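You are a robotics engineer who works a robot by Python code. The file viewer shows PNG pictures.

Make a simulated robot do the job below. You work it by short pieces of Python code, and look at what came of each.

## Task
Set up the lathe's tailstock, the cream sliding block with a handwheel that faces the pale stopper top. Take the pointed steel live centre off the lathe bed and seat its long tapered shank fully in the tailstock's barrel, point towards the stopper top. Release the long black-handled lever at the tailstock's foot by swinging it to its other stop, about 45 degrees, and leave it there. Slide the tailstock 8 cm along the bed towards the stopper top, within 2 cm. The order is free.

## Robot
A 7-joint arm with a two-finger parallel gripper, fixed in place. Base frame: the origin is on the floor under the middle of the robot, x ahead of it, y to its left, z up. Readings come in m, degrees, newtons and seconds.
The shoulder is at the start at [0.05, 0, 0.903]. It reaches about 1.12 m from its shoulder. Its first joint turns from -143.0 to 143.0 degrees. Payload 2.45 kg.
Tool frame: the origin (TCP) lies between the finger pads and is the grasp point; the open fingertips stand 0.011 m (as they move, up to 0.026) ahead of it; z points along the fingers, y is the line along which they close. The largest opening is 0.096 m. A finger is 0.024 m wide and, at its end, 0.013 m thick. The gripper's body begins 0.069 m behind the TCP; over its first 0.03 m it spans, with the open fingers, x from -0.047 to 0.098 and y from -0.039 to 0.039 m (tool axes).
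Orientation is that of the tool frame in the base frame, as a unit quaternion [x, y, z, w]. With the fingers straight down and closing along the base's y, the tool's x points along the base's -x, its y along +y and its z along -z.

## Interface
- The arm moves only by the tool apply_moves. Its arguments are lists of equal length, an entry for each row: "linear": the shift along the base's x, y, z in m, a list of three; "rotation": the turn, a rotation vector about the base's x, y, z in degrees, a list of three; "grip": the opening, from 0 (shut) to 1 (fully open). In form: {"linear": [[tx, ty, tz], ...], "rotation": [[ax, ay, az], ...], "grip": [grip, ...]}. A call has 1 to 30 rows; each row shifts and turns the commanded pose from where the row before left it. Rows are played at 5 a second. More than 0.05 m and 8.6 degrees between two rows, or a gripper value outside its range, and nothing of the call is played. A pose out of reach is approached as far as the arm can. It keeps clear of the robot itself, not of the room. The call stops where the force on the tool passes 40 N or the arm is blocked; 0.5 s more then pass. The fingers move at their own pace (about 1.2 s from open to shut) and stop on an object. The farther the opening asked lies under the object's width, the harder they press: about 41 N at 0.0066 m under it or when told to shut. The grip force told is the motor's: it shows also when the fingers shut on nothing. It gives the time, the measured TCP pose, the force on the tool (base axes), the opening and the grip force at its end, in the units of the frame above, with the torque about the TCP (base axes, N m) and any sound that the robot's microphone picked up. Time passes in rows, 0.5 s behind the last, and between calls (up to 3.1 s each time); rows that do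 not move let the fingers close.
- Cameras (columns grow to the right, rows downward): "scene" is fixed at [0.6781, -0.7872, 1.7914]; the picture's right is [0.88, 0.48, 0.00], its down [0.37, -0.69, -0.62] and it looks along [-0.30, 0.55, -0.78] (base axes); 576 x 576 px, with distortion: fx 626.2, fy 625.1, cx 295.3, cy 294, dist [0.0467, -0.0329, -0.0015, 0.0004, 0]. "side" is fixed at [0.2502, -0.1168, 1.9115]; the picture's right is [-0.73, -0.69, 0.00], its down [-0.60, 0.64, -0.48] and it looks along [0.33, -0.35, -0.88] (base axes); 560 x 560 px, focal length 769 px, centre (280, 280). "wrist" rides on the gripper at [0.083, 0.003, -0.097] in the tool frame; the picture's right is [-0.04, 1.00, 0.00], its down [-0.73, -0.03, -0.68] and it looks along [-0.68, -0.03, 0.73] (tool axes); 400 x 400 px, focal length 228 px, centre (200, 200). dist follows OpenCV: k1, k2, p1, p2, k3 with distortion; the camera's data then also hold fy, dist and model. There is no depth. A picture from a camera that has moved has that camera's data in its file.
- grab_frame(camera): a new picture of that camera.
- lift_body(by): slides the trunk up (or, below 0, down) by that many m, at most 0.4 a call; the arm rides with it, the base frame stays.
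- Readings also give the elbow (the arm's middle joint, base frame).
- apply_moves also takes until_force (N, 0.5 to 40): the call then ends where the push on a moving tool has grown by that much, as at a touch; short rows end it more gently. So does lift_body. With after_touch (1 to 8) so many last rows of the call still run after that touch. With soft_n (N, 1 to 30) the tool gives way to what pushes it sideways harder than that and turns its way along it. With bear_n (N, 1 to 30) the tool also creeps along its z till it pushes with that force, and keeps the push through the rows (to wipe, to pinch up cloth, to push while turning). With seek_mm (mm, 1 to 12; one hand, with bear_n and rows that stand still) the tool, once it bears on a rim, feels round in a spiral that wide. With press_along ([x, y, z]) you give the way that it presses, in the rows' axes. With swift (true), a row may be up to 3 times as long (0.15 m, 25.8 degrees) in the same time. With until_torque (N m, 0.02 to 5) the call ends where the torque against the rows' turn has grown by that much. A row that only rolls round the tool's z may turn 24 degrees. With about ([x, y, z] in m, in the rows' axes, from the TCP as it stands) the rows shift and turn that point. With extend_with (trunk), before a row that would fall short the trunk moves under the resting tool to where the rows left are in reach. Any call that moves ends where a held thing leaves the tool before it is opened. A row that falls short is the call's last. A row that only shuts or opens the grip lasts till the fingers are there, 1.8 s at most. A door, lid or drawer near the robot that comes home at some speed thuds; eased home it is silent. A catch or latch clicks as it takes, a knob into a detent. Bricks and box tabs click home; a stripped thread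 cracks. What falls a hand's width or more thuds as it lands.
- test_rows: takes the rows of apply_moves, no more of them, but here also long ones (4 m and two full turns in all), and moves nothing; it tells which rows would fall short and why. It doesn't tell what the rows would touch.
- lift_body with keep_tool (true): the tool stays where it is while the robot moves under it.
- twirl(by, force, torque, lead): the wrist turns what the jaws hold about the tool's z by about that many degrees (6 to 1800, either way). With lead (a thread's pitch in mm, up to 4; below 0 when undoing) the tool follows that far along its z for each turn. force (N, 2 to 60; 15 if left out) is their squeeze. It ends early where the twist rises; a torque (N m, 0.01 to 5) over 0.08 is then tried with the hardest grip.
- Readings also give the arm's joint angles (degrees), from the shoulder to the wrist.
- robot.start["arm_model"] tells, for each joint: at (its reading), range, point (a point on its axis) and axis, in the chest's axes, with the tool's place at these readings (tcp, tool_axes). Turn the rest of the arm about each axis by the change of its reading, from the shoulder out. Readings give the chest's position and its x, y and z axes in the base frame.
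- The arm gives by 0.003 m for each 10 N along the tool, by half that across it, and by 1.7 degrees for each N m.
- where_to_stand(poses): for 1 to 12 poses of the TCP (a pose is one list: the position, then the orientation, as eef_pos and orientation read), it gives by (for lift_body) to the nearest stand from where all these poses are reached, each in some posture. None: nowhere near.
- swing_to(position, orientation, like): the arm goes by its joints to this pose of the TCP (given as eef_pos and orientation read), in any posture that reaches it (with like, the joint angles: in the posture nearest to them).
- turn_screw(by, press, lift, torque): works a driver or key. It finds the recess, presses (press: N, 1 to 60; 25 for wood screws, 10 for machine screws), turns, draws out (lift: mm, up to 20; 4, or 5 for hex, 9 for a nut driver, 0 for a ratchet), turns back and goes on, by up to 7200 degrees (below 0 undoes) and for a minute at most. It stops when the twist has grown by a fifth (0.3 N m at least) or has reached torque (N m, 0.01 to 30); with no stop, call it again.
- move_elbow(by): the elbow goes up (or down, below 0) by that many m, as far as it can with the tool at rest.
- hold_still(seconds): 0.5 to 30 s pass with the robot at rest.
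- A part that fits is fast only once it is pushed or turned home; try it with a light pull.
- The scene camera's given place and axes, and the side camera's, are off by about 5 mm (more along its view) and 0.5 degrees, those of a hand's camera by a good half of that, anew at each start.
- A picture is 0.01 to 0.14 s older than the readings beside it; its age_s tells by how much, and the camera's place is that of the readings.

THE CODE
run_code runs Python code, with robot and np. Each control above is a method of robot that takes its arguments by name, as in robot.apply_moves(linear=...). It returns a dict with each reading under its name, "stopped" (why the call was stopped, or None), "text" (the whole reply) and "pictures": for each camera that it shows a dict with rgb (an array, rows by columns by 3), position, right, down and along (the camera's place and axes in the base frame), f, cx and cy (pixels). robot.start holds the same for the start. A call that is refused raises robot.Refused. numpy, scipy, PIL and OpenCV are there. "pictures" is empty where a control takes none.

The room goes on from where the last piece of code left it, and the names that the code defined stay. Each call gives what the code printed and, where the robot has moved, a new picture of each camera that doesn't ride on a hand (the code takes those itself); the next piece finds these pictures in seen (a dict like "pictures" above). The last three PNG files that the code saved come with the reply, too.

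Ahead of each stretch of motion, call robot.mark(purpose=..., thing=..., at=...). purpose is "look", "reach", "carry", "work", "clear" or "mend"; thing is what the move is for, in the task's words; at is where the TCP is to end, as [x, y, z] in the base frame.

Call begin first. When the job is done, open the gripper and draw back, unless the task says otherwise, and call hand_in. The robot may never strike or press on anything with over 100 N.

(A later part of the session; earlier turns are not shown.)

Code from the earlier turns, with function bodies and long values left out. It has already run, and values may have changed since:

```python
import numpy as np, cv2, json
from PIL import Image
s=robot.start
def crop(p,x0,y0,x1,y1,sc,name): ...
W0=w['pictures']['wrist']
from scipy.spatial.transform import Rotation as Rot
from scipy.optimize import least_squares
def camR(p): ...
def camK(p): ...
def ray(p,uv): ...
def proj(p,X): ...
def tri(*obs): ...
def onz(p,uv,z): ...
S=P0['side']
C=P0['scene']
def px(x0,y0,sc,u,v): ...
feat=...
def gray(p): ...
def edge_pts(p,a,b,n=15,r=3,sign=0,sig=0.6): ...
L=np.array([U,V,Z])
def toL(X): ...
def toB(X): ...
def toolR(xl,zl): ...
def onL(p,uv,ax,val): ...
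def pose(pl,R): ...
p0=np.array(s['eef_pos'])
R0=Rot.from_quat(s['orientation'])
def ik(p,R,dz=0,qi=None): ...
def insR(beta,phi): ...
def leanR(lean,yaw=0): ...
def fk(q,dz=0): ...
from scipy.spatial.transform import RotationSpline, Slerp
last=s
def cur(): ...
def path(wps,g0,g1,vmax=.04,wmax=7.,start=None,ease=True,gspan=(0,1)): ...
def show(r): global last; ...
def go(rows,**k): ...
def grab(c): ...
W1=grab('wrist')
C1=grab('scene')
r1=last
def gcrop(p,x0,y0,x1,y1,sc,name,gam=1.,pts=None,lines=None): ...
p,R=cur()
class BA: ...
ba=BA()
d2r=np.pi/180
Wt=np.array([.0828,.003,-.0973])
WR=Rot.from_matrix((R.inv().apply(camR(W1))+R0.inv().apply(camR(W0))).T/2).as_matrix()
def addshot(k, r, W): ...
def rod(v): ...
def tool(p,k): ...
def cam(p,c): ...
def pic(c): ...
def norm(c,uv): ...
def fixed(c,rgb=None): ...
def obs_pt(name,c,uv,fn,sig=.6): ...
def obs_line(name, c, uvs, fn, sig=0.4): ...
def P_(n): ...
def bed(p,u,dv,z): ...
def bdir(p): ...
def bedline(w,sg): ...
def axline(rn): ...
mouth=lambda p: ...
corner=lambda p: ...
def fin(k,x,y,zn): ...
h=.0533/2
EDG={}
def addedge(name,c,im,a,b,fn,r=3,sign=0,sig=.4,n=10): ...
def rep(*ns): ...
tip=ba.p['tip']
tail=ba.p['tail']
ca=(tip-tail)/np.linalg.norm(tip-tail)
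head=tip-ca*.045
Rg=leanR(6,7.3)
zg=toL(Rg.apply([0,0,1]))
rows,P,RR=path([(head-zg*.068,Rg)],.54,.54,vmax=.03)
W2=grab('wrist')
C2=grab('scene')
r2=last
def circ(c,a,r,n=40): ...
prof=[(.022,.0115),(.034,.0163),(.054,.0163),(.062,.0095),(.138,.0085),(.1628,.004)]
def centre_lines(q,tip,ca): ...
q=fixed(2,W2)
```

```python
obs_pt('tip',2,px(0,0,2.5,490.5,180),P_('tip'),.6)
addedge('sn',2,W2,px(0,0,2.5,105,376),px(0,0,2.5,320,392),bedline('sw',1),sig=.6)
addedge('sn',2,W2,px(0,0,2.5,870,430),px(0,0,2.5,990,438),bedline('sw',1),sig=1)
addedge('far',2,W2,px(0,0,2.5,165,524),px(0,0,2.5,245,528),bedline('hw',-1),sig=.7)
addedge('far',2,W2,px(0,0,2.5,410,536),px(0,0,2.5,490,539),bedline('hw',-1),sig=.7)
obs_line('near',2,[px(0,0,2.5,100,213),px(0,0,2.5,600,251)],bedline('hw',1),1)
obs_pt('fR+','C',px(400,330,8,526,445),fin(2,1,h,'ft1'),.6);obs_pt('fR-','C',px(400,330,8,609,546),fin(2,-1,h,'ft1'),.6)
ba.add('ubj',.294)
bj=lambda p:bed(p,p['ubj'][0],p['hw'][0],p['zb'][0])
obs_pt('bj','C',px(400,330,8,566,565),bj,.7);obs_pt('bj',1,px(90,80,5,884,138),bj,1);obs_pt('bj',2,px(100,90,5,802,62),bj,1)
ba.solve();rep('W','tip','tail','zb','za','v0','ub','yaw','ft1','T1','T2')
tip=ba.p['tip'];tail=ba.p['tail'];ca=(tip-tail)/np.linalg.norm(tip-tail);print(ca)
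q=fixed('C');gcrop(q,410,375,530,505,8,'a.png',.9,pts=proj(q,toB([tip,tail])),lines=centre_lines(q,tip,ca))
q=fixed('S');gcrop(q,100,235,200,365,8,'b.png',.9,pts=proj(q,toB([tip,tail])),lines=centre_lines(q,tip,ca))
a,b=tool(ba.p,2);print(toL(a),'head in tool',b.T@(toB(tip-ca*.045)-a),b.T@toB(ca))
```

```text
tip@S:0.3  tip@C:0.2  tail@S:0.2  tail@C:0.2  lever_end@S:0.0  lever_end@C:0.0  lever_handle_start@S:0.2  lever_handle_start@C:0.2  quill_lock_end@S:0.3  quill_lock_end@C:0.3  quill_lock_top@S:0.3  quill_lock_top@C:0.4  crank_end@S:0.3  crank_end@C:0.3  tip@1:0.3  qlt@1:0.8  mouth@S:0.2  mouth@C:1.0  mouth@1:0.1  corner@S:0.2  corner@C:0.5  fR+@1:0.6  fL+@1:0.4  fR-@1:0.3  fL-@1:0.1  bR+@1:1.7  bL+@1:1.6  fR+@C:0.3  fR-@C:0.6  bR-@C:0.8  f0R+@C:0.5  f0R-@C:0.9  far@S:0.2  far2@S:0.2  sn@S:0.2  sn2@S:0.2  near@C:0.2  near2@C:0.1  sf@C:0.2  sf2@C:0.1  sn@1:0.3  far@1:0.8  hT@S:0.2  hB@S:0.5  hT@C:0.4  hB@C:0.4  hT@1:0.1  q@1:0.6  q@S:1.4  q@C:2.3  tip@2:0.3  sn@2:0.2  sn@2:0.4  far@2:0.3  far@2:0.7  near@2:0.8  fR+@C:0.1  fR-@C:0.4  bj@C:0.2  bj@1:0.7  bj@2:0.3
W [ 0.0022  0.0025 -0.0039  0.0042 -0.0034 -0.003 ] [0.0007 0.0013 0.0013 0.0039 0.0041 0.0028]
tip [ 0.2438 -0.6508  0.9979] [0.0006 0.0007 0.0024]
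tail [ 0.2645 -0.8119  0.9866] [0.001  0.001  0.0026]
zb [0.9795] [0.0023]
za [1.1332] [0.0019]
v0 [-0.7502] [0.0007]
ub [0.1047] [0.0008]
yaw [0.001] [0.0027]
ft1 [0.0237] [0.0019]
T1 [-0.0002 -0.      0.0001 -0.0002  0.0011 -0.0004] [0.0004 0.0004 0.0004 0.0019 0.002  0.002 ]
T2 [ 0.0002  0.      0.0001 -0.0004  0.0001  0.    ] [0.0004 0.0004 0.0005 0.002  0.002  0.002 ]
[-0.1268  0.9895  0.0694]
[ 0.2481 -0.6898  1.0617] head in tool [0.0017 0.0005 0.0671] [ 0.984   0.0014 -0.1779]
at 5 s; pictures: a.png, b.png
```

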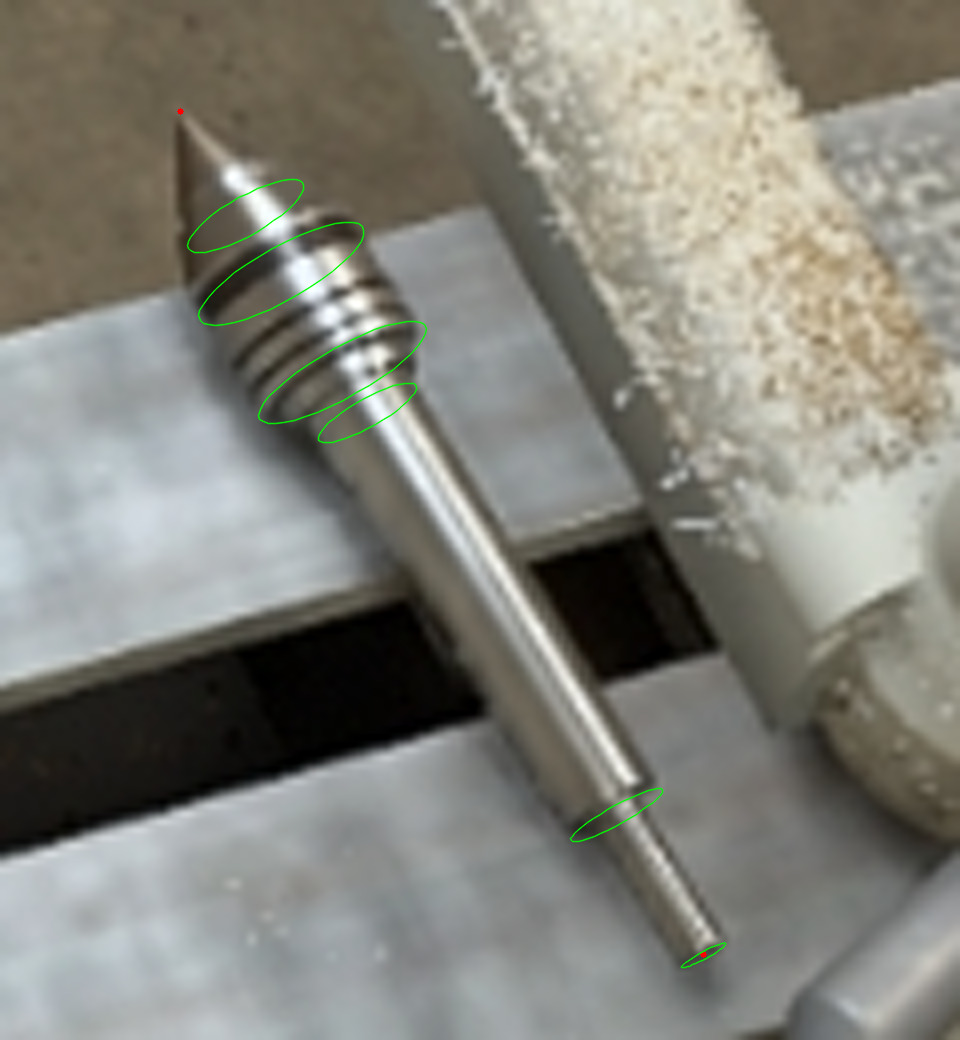

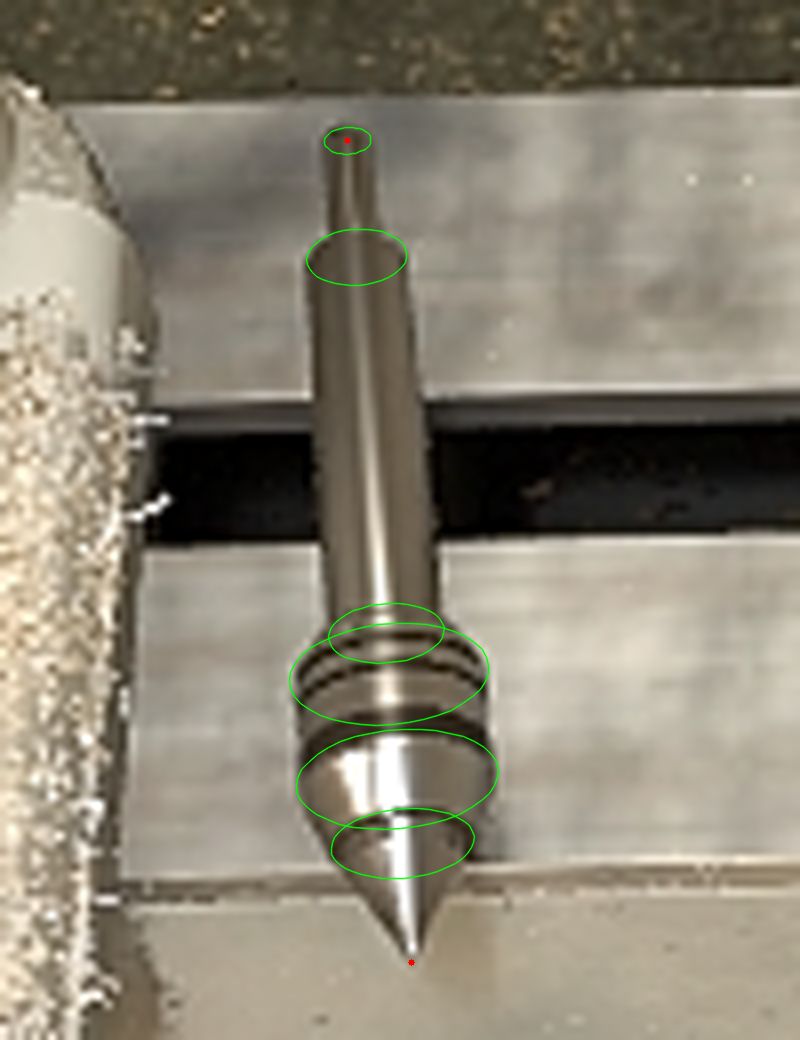

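```python
head=tip-ca*.044
a,b=tool(ba.p,2)
CMD=(a.copy(),Rot.from_matrix(b))
Rg=leanR(6,7.3);zg=toL(Rg.apply([0,0,1]))
pg=head-zg*.0152;print(pg)
robot.mark(purpose='reach',thing='live centre',at=toB(pg).tolist())
rows,P,RR=path([(pg,Rg)],.54,.48,vmax=.014,start=CMD)
r=go(rows);CMD=(P[-1],RR[-1])
if r['stopped'] is None and np.linalg.norm(r['ft_force'])<4:
    r=go(dict(linear=[[0,0,0]],rotation=[[0,0,0]],grip=[0]))
W3=grab('wrist');C3=grab('scene');r3=last;addshot(3,r3,W3)
q=fixed(3,W3);gcrop(q,90,60,310,290,4.5,'a.png',.8,pts=proj(q,toB([tip,tail])),lines=centre_lines(q,tip,ca))
q=fixed('C',C3);gcrop(q,400,365,530,505,7,'b.png',.7,pts=proj(q,toB([tip,tail])))
```

```text
[ 0.2492 -0.6928  1.01  ]
time: 6.8
eef_pos: [0.6662, -0.3129, 1.011]
orientation: [0.323, 0.945, -0.018, 0.049]
ft_force: [-0.4, 0.3, -0.5]
wrist_torque: [-0.01, 0.0, 0.0]
width: 0.0461
grip_force: 0.1
joint angles: [47.1, 19.3, -13.2, 4.9, 12.0, 31.3, 15.5]
elbow: [0.4317, -0.2063, 1.2813]
joints allow a turn about the tool's z of: [160.0, -190.0]
trunk travel left (down, up): [-0.563, 0.077]
chest position: [-0.0002, 0.0003, 0.9869]
chest axes: [[1.0, 0.0, -0.0001], [0.0, 1.0, 0.0001], [0.0001, -0.0001, 1.0]]
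L pos [ 0.2498 -0.6923  1.011 ] F_L [-0.0707  0.495  -0.5   ] T_L [-0.0071  0.0071  0.    ]
time: 7.8
eef_pos: [0.6662, -0.3129, 1.0111]
orientation: [0.323, 0.945, -0.018, 0.049]
ft_force: [0.1, 0.9, -0.1]
mean force: [0.11, -0.12, 0.3]
wrist_torque: [0.02, 0.03, 0.04]
width: 0.0306
grip_force: 38.2
joint angles: [47.1, 19.3, -13.2, 4.9, 12.0, 31.3, 15.4]
elbow: [0.4317, -0.2063, 1.2813]
joints allow a turn about the tool's z of: [160.0, -190.0]
trunk travel left (down, up): [-0.563, 0.077]
chest position: [-0.0003, 0.0004, 0.9869]
chest axes: [[1.0, 0.0, 0.0], [0.0, 1.0, 0.0], [0.0, 0.0, 1.0]]
L pos [ 0.2498 -0.6923  1.0111] F_L [ 0.7071  0.5657 -0.1   ] T_L [0.0354 0.0071 0.04  ]
at 8 s; pictures: scene, side, a.png, b.png
```

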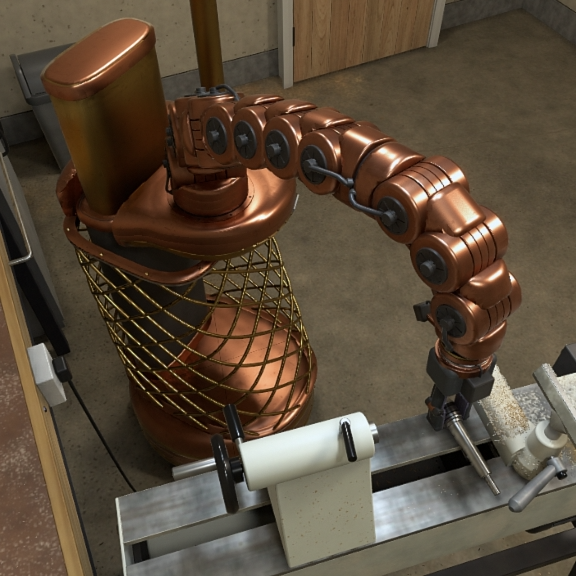

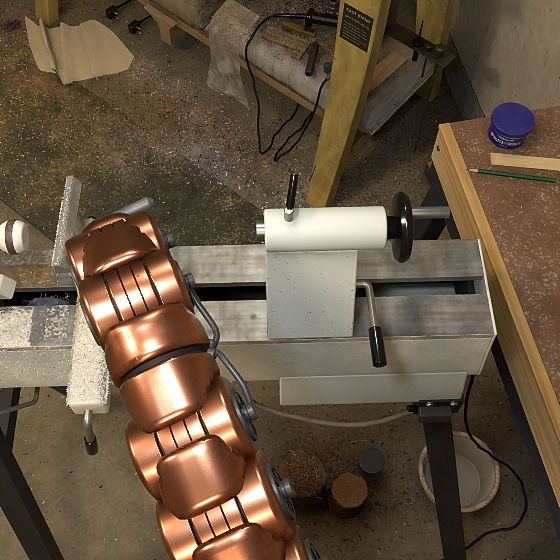

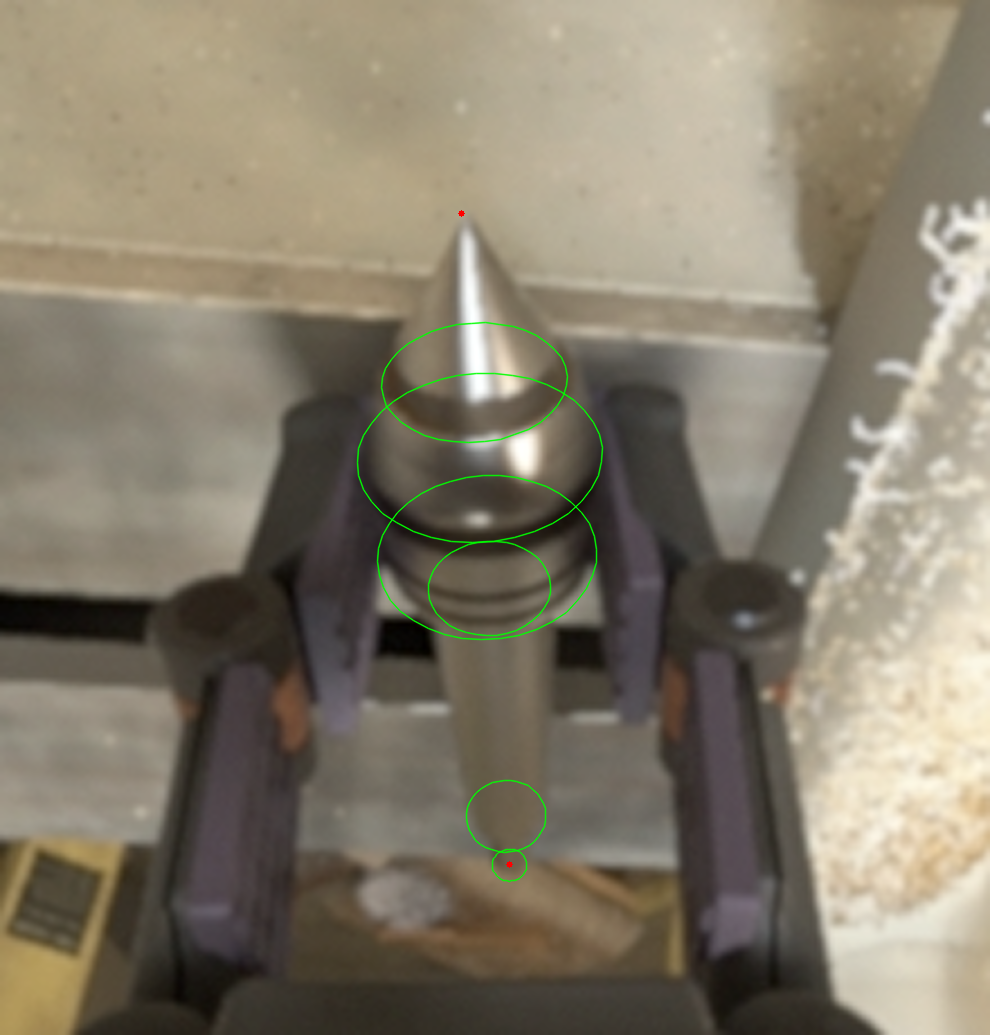

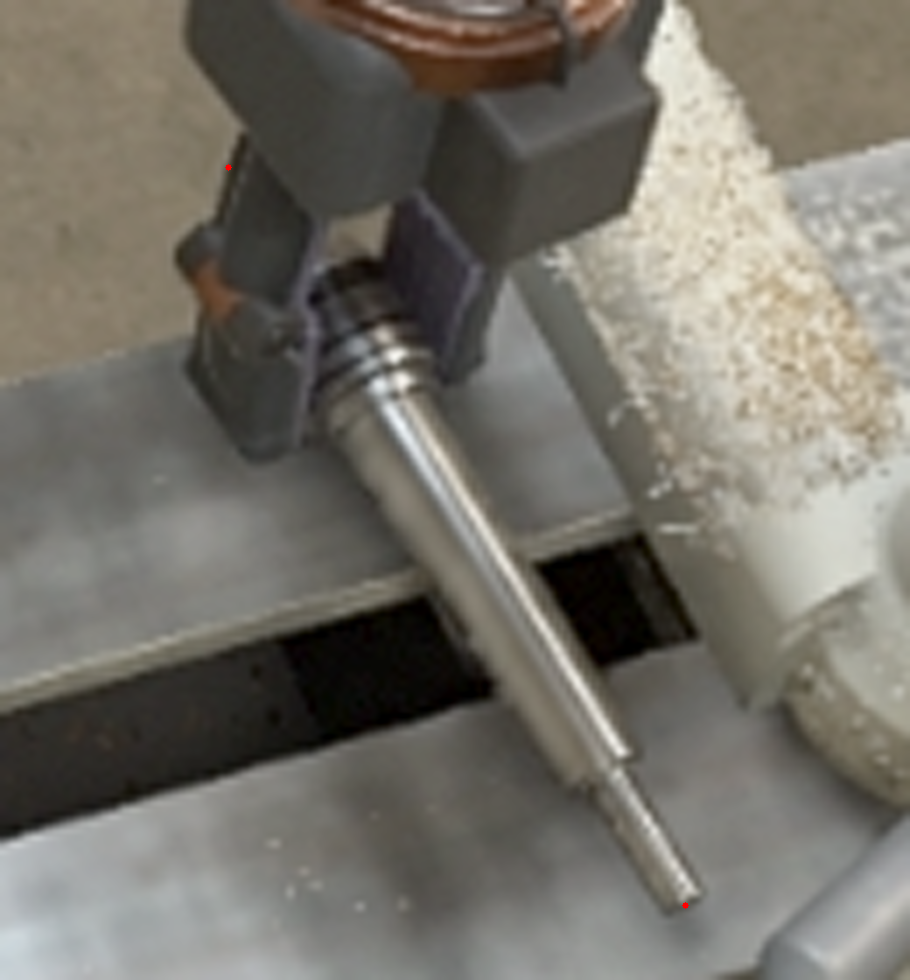

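```python
addedge('sn',3,W3,px(90,60,4.5,5,592),px(90,60,4.5,135,600),bedline('sw',1),sig=1)
addedge('far',3,W3,px(90,60,4.5,5,838),px(90,60,4.5,140,843),bedline('hw',-1),sig=1)
obs_line('near',3,[px(90,60,4.5,50,289),px(90,60,4.5,750,341)],bedline('hw',1),1.5)
obs_pt('bj',3,px(90,60,4.5,832,347),bj,1.5)
obs_pt('tip',3,px(90,60,4.5,464,209),P_('tip'),1.2)
ba.solve(False);rep('W','tip','tail','zb','za','v0','ub','yaw','T3')
tip=ba.p['tip'];tail=ba.p['tail'];ca=(tip-tail)/np.linalg.norm(tip-tail);LEN=np.linalg.norm(tip-tail)
a,b=tool(ba.p,3);tipT=b.T@(toB(tip)-a);tailT=b.T@(toB(tail)-a);print(tipT,tailT,LEN)
print('cmd vs est',toL(CMD[0]-a),np.degrees((CMD[1]*Rot.from_matrix(b).inv()).as_rotvec()))
def inspose(tipT,tailT,phi,gap):
    aT=(tipT-tailT)/np.linalg.norm(tipT-tailT);nT=np.array([0,0,1.])-aT*aT[2];nT/=np.linalg.norm(nT)
    aL=bdir(ba.p);f=np.radians(phi);nL=np.array([0,-np.sin(f),-np.cos(f)]);nL-=aL*(aL@nL);nL/=np.linalg.norm(nL)
    M=L.T@np.array([aL,np.cross(nL,aL),nL]).T@np.array([aT,np.cross(nT,aT),nT])
    return mouth(ba.p)+aL*gap-L@M@tailT,Rot.from_matrix(M)
PHI=35
pi_,Ri=inspose(tipT,tailT,PHI,.014);print(pi_)
sl=Slerp([0,1],Rot.concatenate([CMD[1],Ri]))
wps=[(pg+[-.001,.006,.04],leanR(7,5)),([.245,-.70,1.115],sl(.42)),(pi_,Ri)]
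rows,P,RR=path(wps,0,0,vmax=.02,wmax=7,start=CMD)
print(len(P),robot.test_rows(**rows)['text'])
def seg(a,b,n=15): return np.linspace(a,b,n)
obst={'rest':(seg([.343,-.717,1.112],[.335,-.87,1.112]),.012),'restlever':(seg([.325,-.82,1.053],[.246,-.851,1.055]),.009),'stopper':(seg([.395,-.75,1.133],[.5,-.75,1.133]),.022),'house':(seg([.08,-.75,1.133],[-.05,-.75,1.133]),.026)}
hand=np.array([[x,y,z] for x in(-.047,0,.05,.098) for y in(-.039,.039) for z in(-.069,-.1)]+[[x,y,z] for x in(-.015,.015) for y in(-.036,.036) for z in(-.025,.025)]+list(seg(tipT,tailT)))
for k,(o,r_) in obst.items():
    print(k,np.round([np.linalg.norm(toL(P[i]+RR[i].apply(hand))[:,None]-o[None],axis=2).min()-r_ for i in range(len(P))],3))
```

```text
W [ 0.0022  0.0026 -0.004   0.005  -0.0031 -0.0029] [0.0007 0.0013 0.0013 0.0035 0.0039 0.0028]
tip [ 0.244  -0.6507  0.9975] [0.0005 0.0006 0.0023]
tail [ 0.2646 -0.8119  0.9862] [0.0009 0.001  0.0025]
zb [0.9791] [0.0022]
za [1.133] [0.0018]
v0 [-0.7501] [0.0006]
ub [0.1047] [0.0008]
yaw [0.0009] [0.0027]
T3 [ 0.     -0.0002  0.0001 -0.0003 -0.      0.0001] [0.0004 0.0004 0.0005 0.002  0.0021 0.002 ]
[ 0.0428 -0.0003  0.0094] [-0.1176 -0.      0.0376] 0.16287700332976124
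cmd vs est [-0.0003 -0.0009 -0.0013] [ 0.1534 -0.1433  0.0458]
[ 0.241  -0.7406  1.1468]
20 every row is in reach
rest [0.038 0.039 0.039 0.042 0.05  0.052 0.054 0.057 0.052 0.049 0.049 0.05  0.052 0.054 0.051 0.05  0.05  0.05  0.051 0.051]
restlever [0.066 0.06  0.048 0.036 0.03  0.03  0.038 0.053 0.07  0.086 0.098 0.101 0.103 0.102 0.102 0.101 0.101 0.1   0.1   0.099]
stopper [0.085 0.085 0.086 0.087 0.089 0.096 0.103 0.105 0.105 0.1   0.098 0.097 0.097 0.087 0.079 0.073 0.068 0.067 0.068 0.068]
house [0.111 0.111 0.11  0.109 0.105 0.102 0.099 0.098 0.099 0.093 0.08  0.068 0.056 0.046 0.036 0.028 0.021 0.016 0.013 0.013]
at 8 s; pictures: scene, side
```

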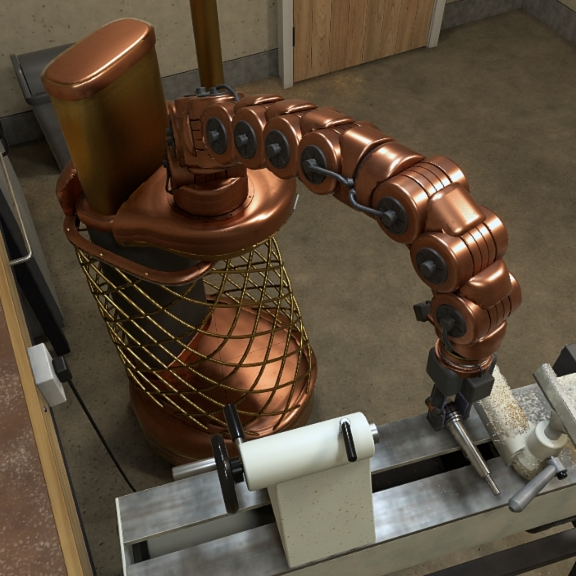

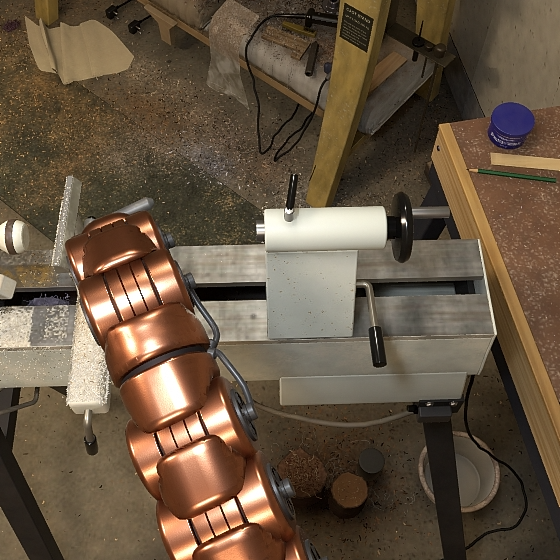

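```python
robot.mark(purpose='carry',thing='live centre',at=toB(pi_).tolist())
r=go(rows);CMD=(P[-1],RR[-1])
W4=grab('wrist');C4=grab('scene');S4=grab('side');r4=last;addshot(4,r4,W4)
def views(k,Wp,Cp,Sp,lines=True):
    a,b=tool(ba.p,k);t1=toL(a+b@tipT);t2=toL(a+b@tailT);d=(t1-t2)/np.linalg.norm(t1-t2)
    print('tip',t1,'tail',t2,'dir',d,'mouth',mouth(ba.p))
    pts=toB([t1,t2,mouth(ba.p)])
    q=fixed(k,Wp);gcrop(q,100,90,300,300,5,'a.png',.8,pts=proj(q,pts))
    q=fixed('C',Cp);gcrop(q,350,360,550,470,6,'b.png',.7,pts=proj(q,pts))
    q=fixed('S',Sp);gcrop(q,160,180,300,280,7,'c.png',.7,pts=proj(q,pts))
views(4,W4,C4,S4)
```

```text
time: 12.0
eef_pos: [0.6936, -0.3525, 1.1484]
orientation: [0.888, 0.34, 0.041, 0.308]
ft_force: [0.4, 0.3, -3.1]
wrist_torque: [0.09, -0.07, 0.02]
width: 0.0306
grip_force: 40.7
joint angles: [44.6, 14.8, -15.2, 7.2, -3.3, 25.1, 121.1]
elbow: [0.409, -0.1334, 1.344]
joints allow a turn about the tool's z of: [50.0, -290.0]
trunk travel left (down, up): [-0.563, 0.077]
chest position: [-0.0002, 0.0004, 0.9869]
chest axes: [[1.0, 0.0, -0.0001], [0.0, 1.0, 0.0], [0.0001, 0.0, 1.0]]
L pos [ 0.2412 -0.7397  1.1484] F_L [ 0.495  -0.0707 -3.1   ] T_L [ 0.0141 -0.1131  0.02  ]
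tip [ 0.2817 -0.7489  1.1348] tail [ 0.1189 -0.7495  1.1342] dir [1.     0.0035 0.0039] mouth [ 0.1047 -0.7501  1.133 ]
at 12 s; pictures: scene, side, a.png, b.png, c.png
```

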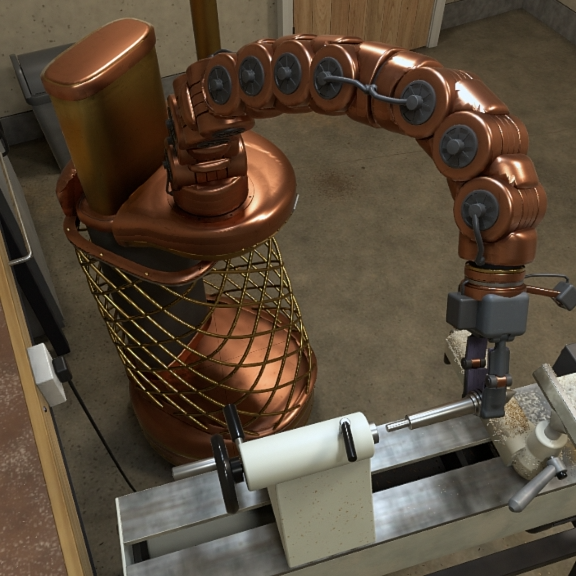

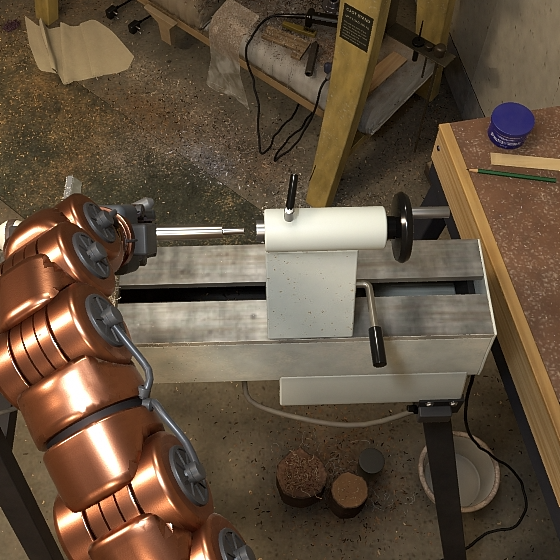

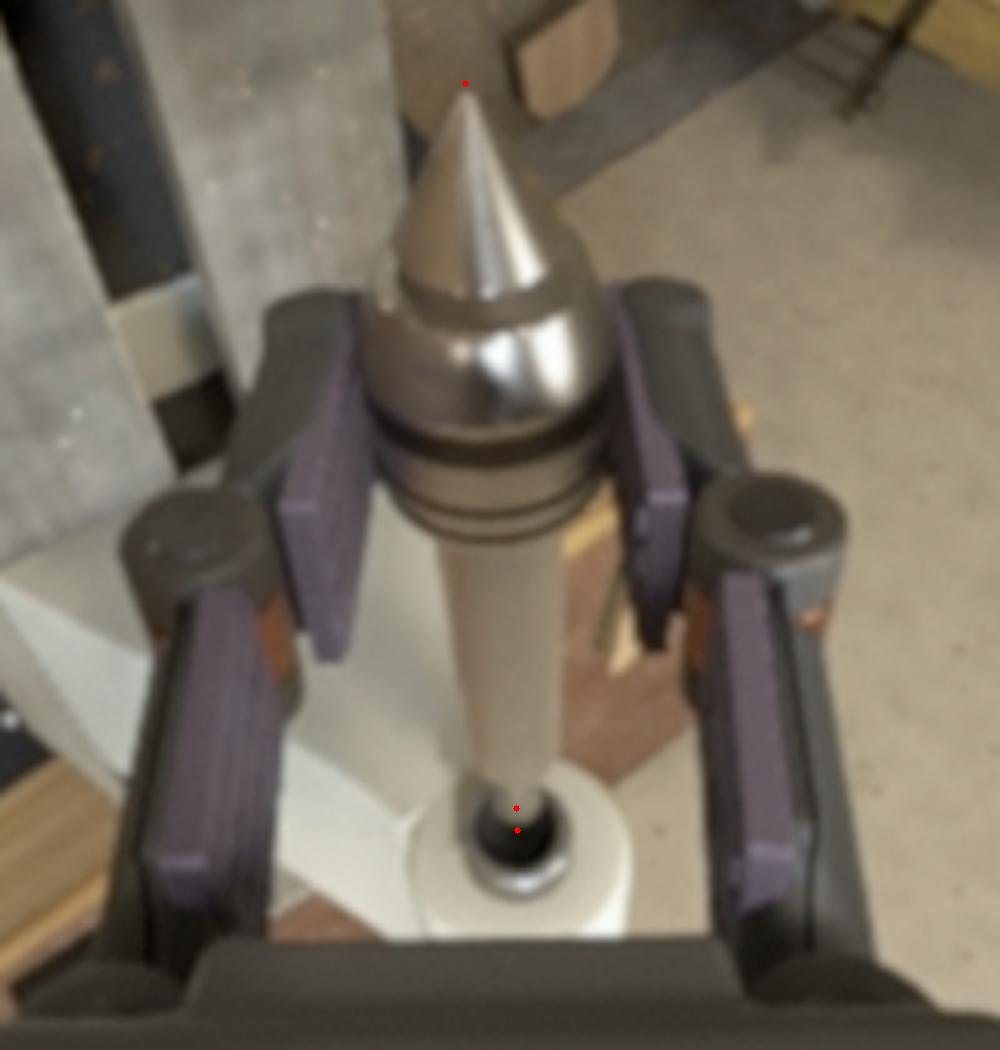

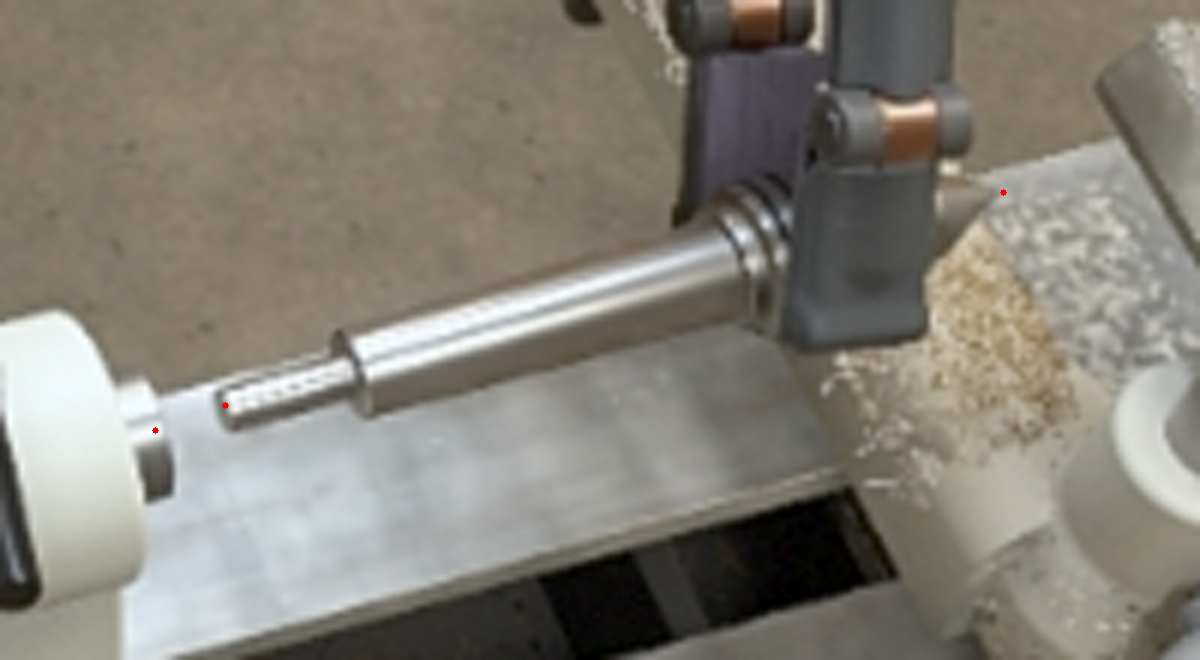

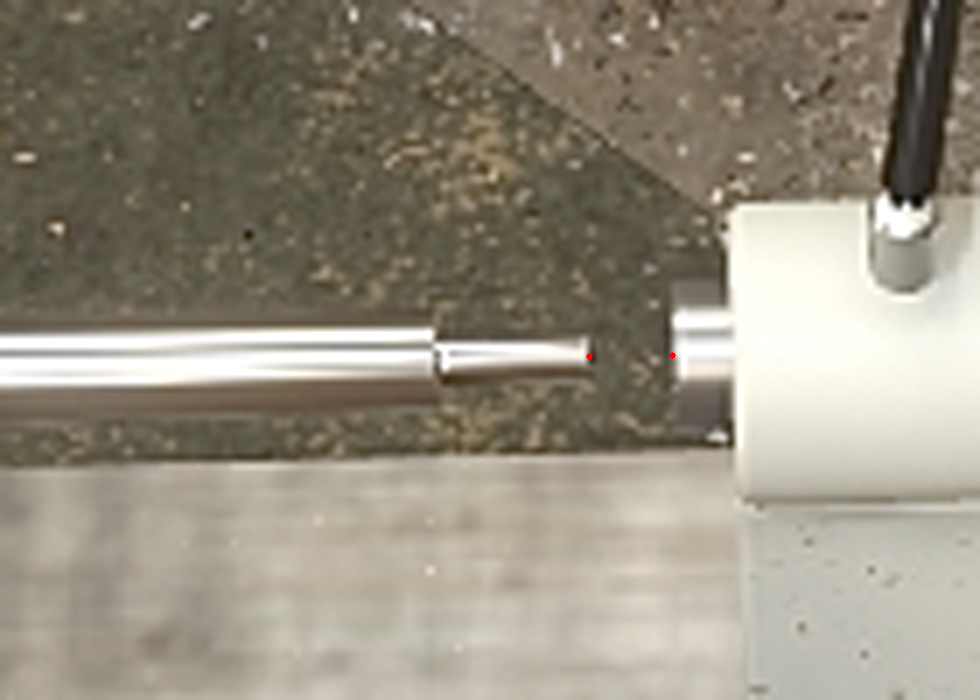

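```python
ba.add('tipT',tipT,[.001,.0005,.001]);ba.add('tailT',tailT,[.001,.001,.002]);ba.add('rs',[.009,.008],[.0005,.0005])
def inh(k,n): 
    def f(p):
        a,b=tool(p,k);return L@(a+b@p[n])
    return f
ba.res.append(('len',lambda p:[(np.linalg.norm(p['tipT']-p['tailT'])-np.linalg.norm(p['tip']-p['tail']))/.0002]))
obs_pt('htip',4,px(100,90,5,466,80),inh(4,'tipT'),.8)
obs_pt('htail',4,px(100,90,5,515,807),inh(4,'tailT'),.8)
obs_pt('htail','C',px(350,360,6,223,410),inh(4,'tailT'),.4)
obs_pt('htip','C',px(350,360,6,1003,191),inh(4,'tipT'),.8)
obs_pt('htail','S',px(160,180,7,589,358),inh(4,'tailT'),.4)
obs_pt('mouth',4,px(100,90,5,517.5,832),mouth,.7)
obs_line('h',4,[px(100,90,5,406,870),px(100,90,5,633,870)],axline('rh'),.7)
def shank(k):
    def f(p):
        t1=inh(k,'tipT')(p);t2=inh(k,'tailT')(p);d=(t2-t1)/np.linalg.norm(t2-t1)
        return t1,d,lambda s_:p['rs'][0]+(np.abs(s_)-.06)/.077*(p['rs'][1]-p['rs'][0])
    return f
addedge('shT','C',C4,px(350,360,6,360,324),px(350,360,6,660,236),shank(4),r=2)
addedge('shB','C',C4,px(350,360,6,385,414),px(350,360,6,730,323),shank(4),r=2)
obs_line('shS','S',[px(160,180,7,50,316),px(160,180,7,50,419),px(160,180,7,420,313),px(160,180,7,420,405)],shank(4),.6)
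obs_line('shW',4,[px(100,90,5,440,560),px(100,90,5,563,560),px(100,90,5,470,740),px(100,90,5,560,740)],shank(4),.8)
addedge('sn',4,W4,px(100,90,5,10,75),px(100,90,5,100,290),bedline('sw',1),sig=.8)
addedge('far',4,W4,px(100,90,5,387,10),px(100,90,5,405,170),bedline('hw',-1),sig=.8)
ba.solve();rep('W','tipT','tailT','rs','zb','za','v0','ub','yaw','T4')
tipT=ba.p['tipT'];tailT=ba.p['tailT'];t1=inh(4,'tipT')(ba.p);t2=inh(4,'tailT')(ba.p);print(t1,t2,(t1-t2)/np.linalg.norm(t1-t2),mouth(ba.p))
a,b=tool(ba.p,4);pi_,Ri=inspose(tipT,tailT,PHI,.014);print('corr',pi_-toL(a),toL(np.degrees((Ri*Rot.from_matrix(b).inv()).as_rotvec())))
```

```text
tip@S:0.3  tip@C:0.3  tail@S:0.1  tail@C:0.2  lever_end@S:0.0  lever_end@C:0.1  lever_handle_start@S:0.2  lever_handle_start@C:0.2  quill_lock_end@S:0.2  quill_lock_end@C:0.2  quill_lock_top@S:0.3  quill_lock_top@C:0.4  crank_end@S:0.3  crank_end@C:0.3  tip@1:0.3  qlt@1:0.8  mouth@S:0.2  mouth@C:1.0  mouth@1:0.1  corner@S:0.2  corner@C:0.5  fR+@1:0.5  fL+@1:0.3  fR-@1:0.4  fL-@1:0.1  bR+@1:1.7  bL+@1:1.6  fR+@C:0.3  fR-@C:0.6  bR-@C:0.8  f0R+@C:0.6  f0R-@C:0.8  far@S:0.2  far2@S:0.2  sn@S:0.2  sn2@S:0.2  near@C:0.2  near2@C:0.1  sf@C:0.3  sf2@C:0.1  sn@1:0.3  far@1:0.8  hT@S:0.2  hB@S:0.5  hT@C:0.5  hB@C:0.4  hT@1:0.1  q@1:0.6  q@S:1.4  q@C:2.3  tip@2:0.3  sn@2:0.2  sn@2:0.4  far@2:0.2  far@2:0.7  near@2:0.8  fR+@C:0.1  fR-@C:0.4  bj@C:0.2  bj@1:0.7  bj@2:0.3  sn@3:0.1  far@3:0.9  near@3:0.3  bj@3:0.3  tip@3:0.1  len:0.1  htip@4:0.2  htail@4:0.6  htail@C:1.2  htip@C:1.3  htail@S:0.5  mouth@4:0.2  h@4:0.1  shT@C:0.6  shB@C:0.2  shS@S:0.3  shW@4:0.8  sn@4:0.2  far@4:0.2
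W [ 0.0022  0.0031 -0.0044  0.0055 -0.0036 -0.0034] [0.0006 0.0008 0.0009 0.0031 0.0032 0.0024]
tipT [ 0.0427 -0.0001  0.0099] [0.0005 0.0004 0.0008]
tailT [-0.1176 -0.      0.0381] [0.0005 0.0005 0.001 ]
rs [0.0088 0.0078] [0.0003 0.0003]
zb [0.9798] [0.0013]
za [1.1337] [0.001]
v0 [-0.7498] [0.0005]
ub [0.1048] [0.0007]
yaw [0.0014] [0.0023]
T4 [ 0.0002 -0.0001 -0.0001  0.0003 -0.     -0.0001] [0.0004 0.0004 0.0004 0.002  0.0019 0.002 ]
[ 0.2816 -0.7495  1.1345] [ 0.1188 -0.75    1.1337] [1.     0.0032 0.0048] [ 0.1048 -0.7498  1.1337]
corr [ 0.0001 -0.     -0.0005] [ 0.0037  0.2757 -0.1068]
at 12 s; pictures: none, as the robot has not moved
```

```python
aL=bdir(ba.p);aB=toB(aL)
corr_p=toB(pi_)-a;corr_r=np.degrees((Ri*Rot.from_matrix(b).inv()).as_rotvec())
steps=[.005]*7+[.0025]*4+[.005]*9+[.003,.002]
lin=np.array([-aB*x for x in steps]);rot=np.zeros_like(lin);lin[:2]+=corr_p/2;rot[:2]+=corr_r/2
robot.mark(purpose='carry',thing='live centre into the tailstock barrel',at=toB(pi_-aL*.115).tolist())
r=go(dict(linear=lin.tolist(),rotation=rot.tolist(),grip=[0]*len(lin)),until_force=6)
W5=grab('wrist');C5=grab('scene');S5=grab('side');r5=last;addshot(5,r5,W5)
views(5,W5,C5,S5)
```

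```text
time: 16.8
eef_pos: [0.6278, -0.42, 1.1466]
orientation: [0.888, 0.338, 0.036, 0.309]
ft_force: [1.5, -1.8, -1.8]
wrist_torque: [0.05, -0.02, 0.09]
width: 0.0306
grip_force: 41.3
joint angles: [45.6, 12.2, -11.4, 12.0, -2.3, 21.0, 112.3]
elbow: [0.3627, -0.1556, 1.3699]
joints allow a turn about the tool's z of: [60.0, -280.0]
trunk travel left (down, up): [-0.563, 0.077]
chest position: [-0.0001, 0.0003, 0.9869]
chest axes: [[1.0, 0.0001, -0.0002], [-0.0001, 1.0, 0.0001], [0.0002, -0.0001, 1.0]]
L pos [ 0.1469 -0.7409  1.1466] F_L [-0.2121 -2.3335 -1.8   ] T_L [ 0.0212 -0.0495  0.09  ]
tip [ 0.1876 -0.7505  1.1326] tail [ 0.0248 -0.7499  1.1331] dir [ 1.     -0.0035 -0.0033] mouth [ 0.1048 -0.7498  1.1337]
at 17 s; pictures: scene, side, a.png, b.png, c.png
```

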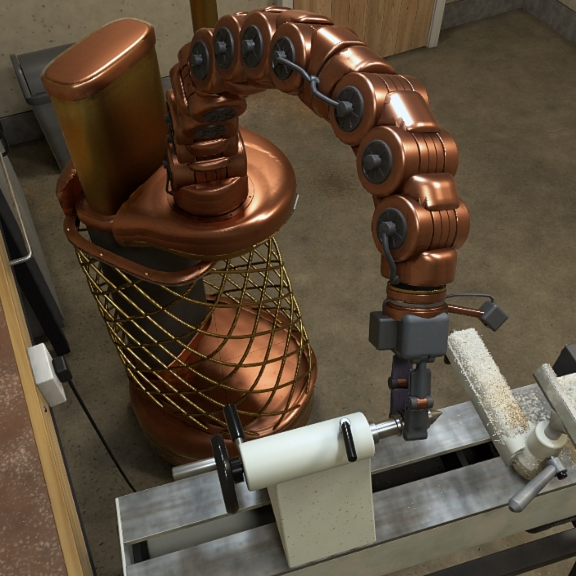

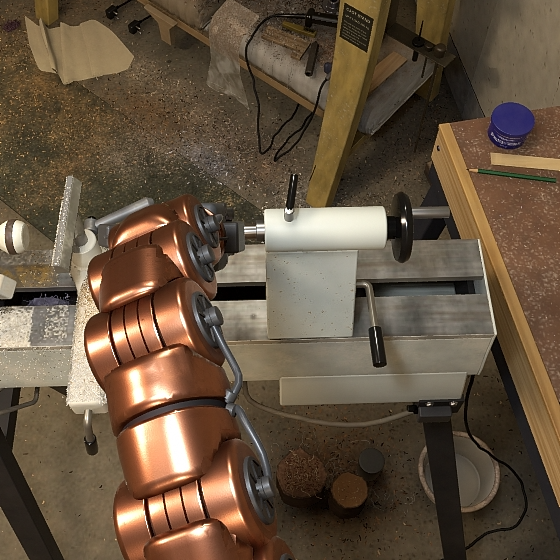

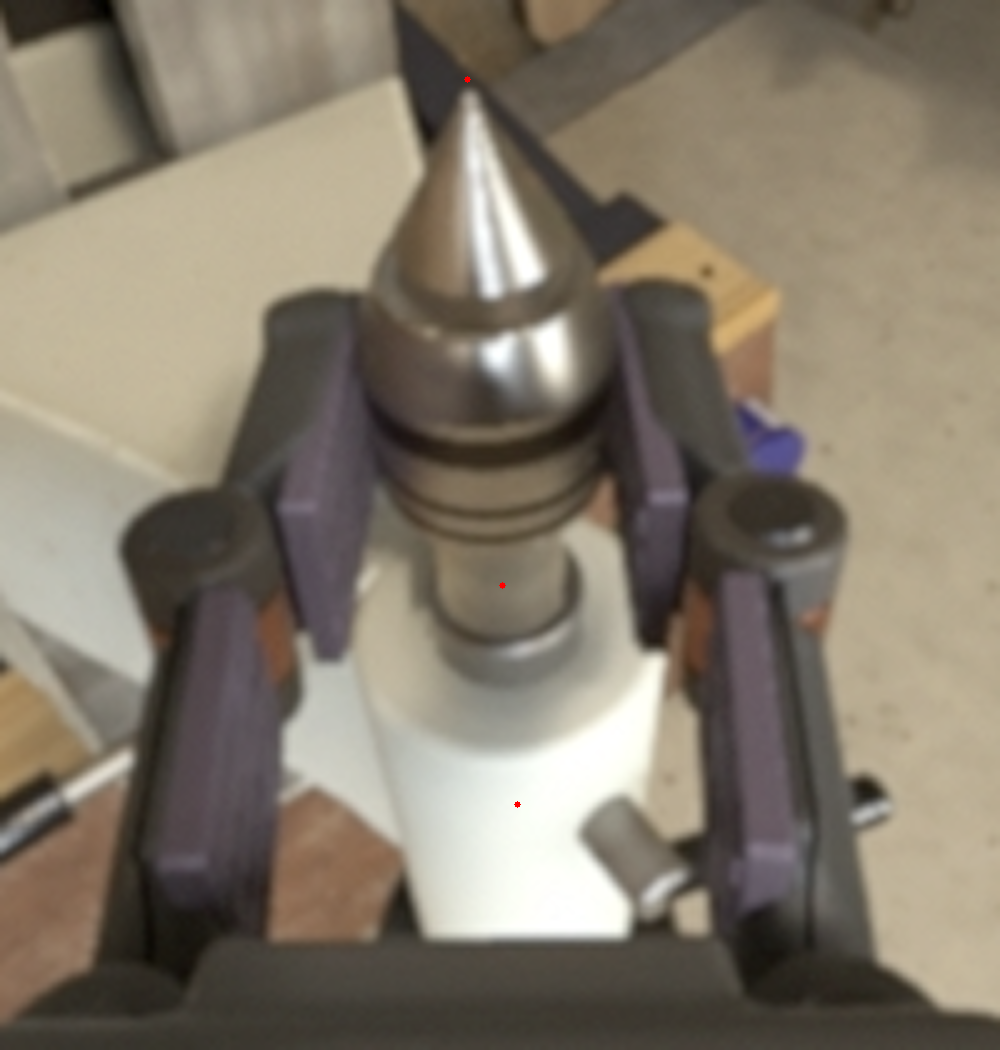

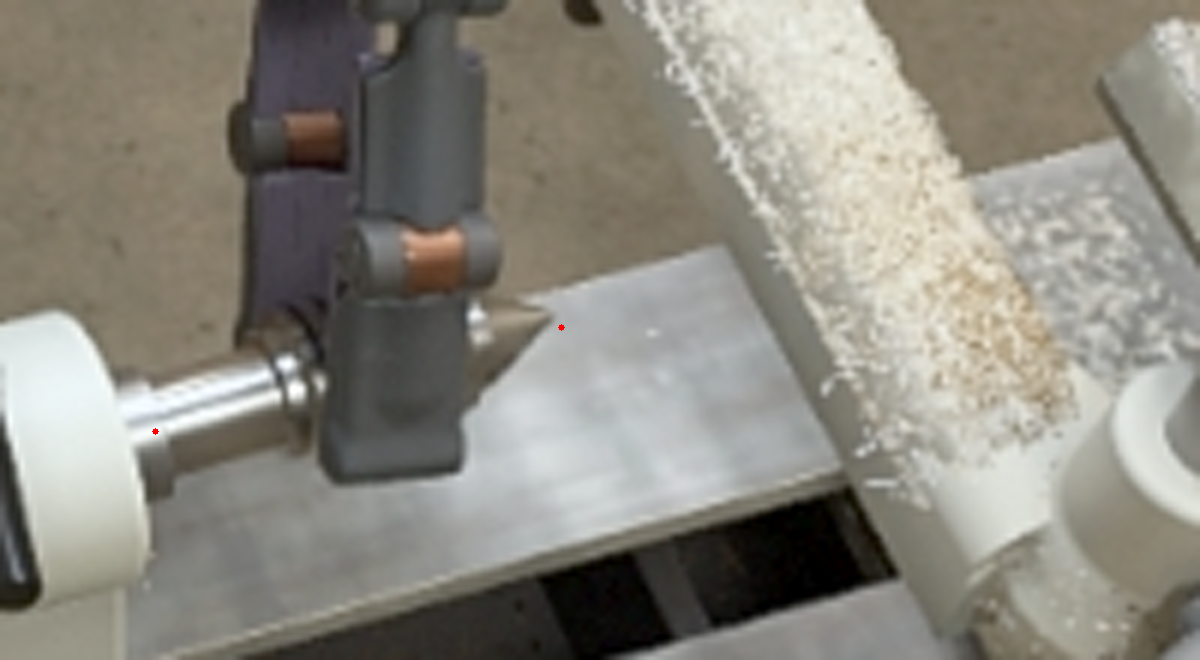

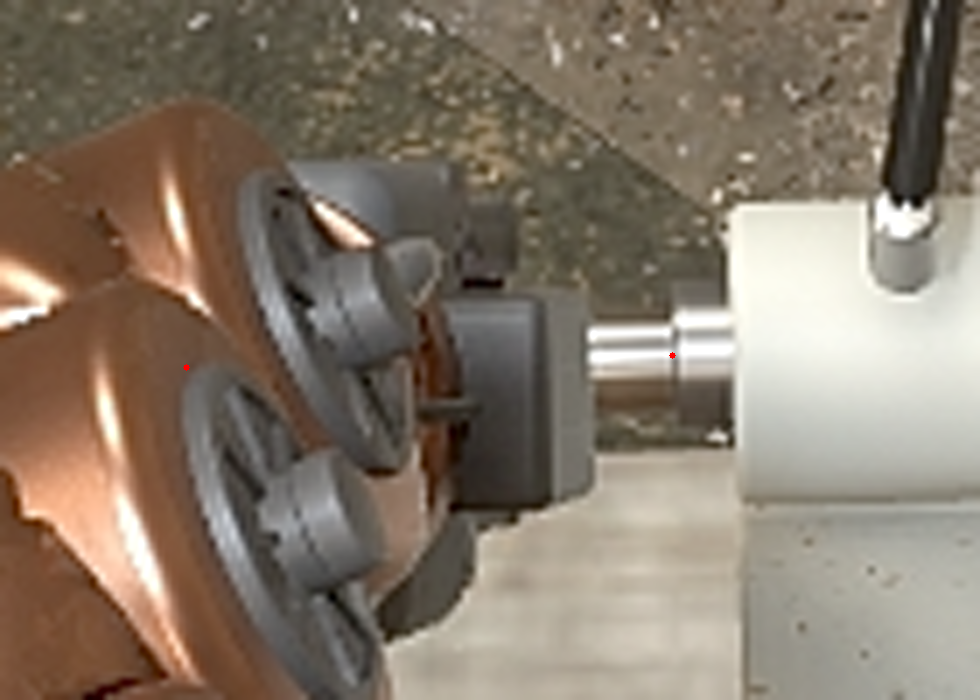

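```python
steps=[.003]*4+[.002]*3+[.0012]*10
lin=np.array([-aB*x for x in steps]);rot=np.zeros_like(lin);lin[0]+=toB([0,-.0003,.0002])
robot.mark(purpose='work',thing='live centre, pressed home in the barrel',at=toB(pi_-aL*.117).tolist())
r=go(dict(linear=lin.tolist(),rotation=rot.tolist(),grip=[0]*len(lin)),until_force=22)
W6=grab('wrist');C6=grab('scene');S6=grab('side');r6=last;addshot(6,r6,W6)
views(6,W6,C6,S6)
```

```text
time: 20.3
eef_pos: [0.6145, -0.4336, 1.1473]
orientation: [0.888, 0.34, 0.039, 0.307]
ft_force: [14.5, 13.8, -6.3]
wrist_torque: [0.14, -0.11, 0.02]
width: 0.0306
grip_force: 40.5
joint angles: [45.9, 11.8, -10.2, 12.7, -2.3, 20.2, 109.7]
elbow: [0.3575, -0.1683, 1.3783]
joints allow a turn about the tool's z of: [60.0, -280.0]
trunk travel left (down, up): [-0.563, 0.077]
chest position: [0.0011, -0.0, 0.9883]
chest axes: [[1.0, 0.0006, -0.0011], [-0.0006, 1.0, -0.0007], [0.0011, 0.0007, 1.0]]
heard: snap
L pos [ 0.1279 -0.7411  1.1473] F_L [20.0111 -0.495  -6.3   ] T_L [ 0.0212 -0.1768  0.02  ]
tip [ 0.1678 -0.7503  1.1331] tail [ 0.005  -0.7507  1.1329] dir [1.     0.0023 0.0012] mouth [ 0.1048 -0.7498  1.1337]
at 20 s; pictures: scene, side, a.png, b.png, c.png
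```

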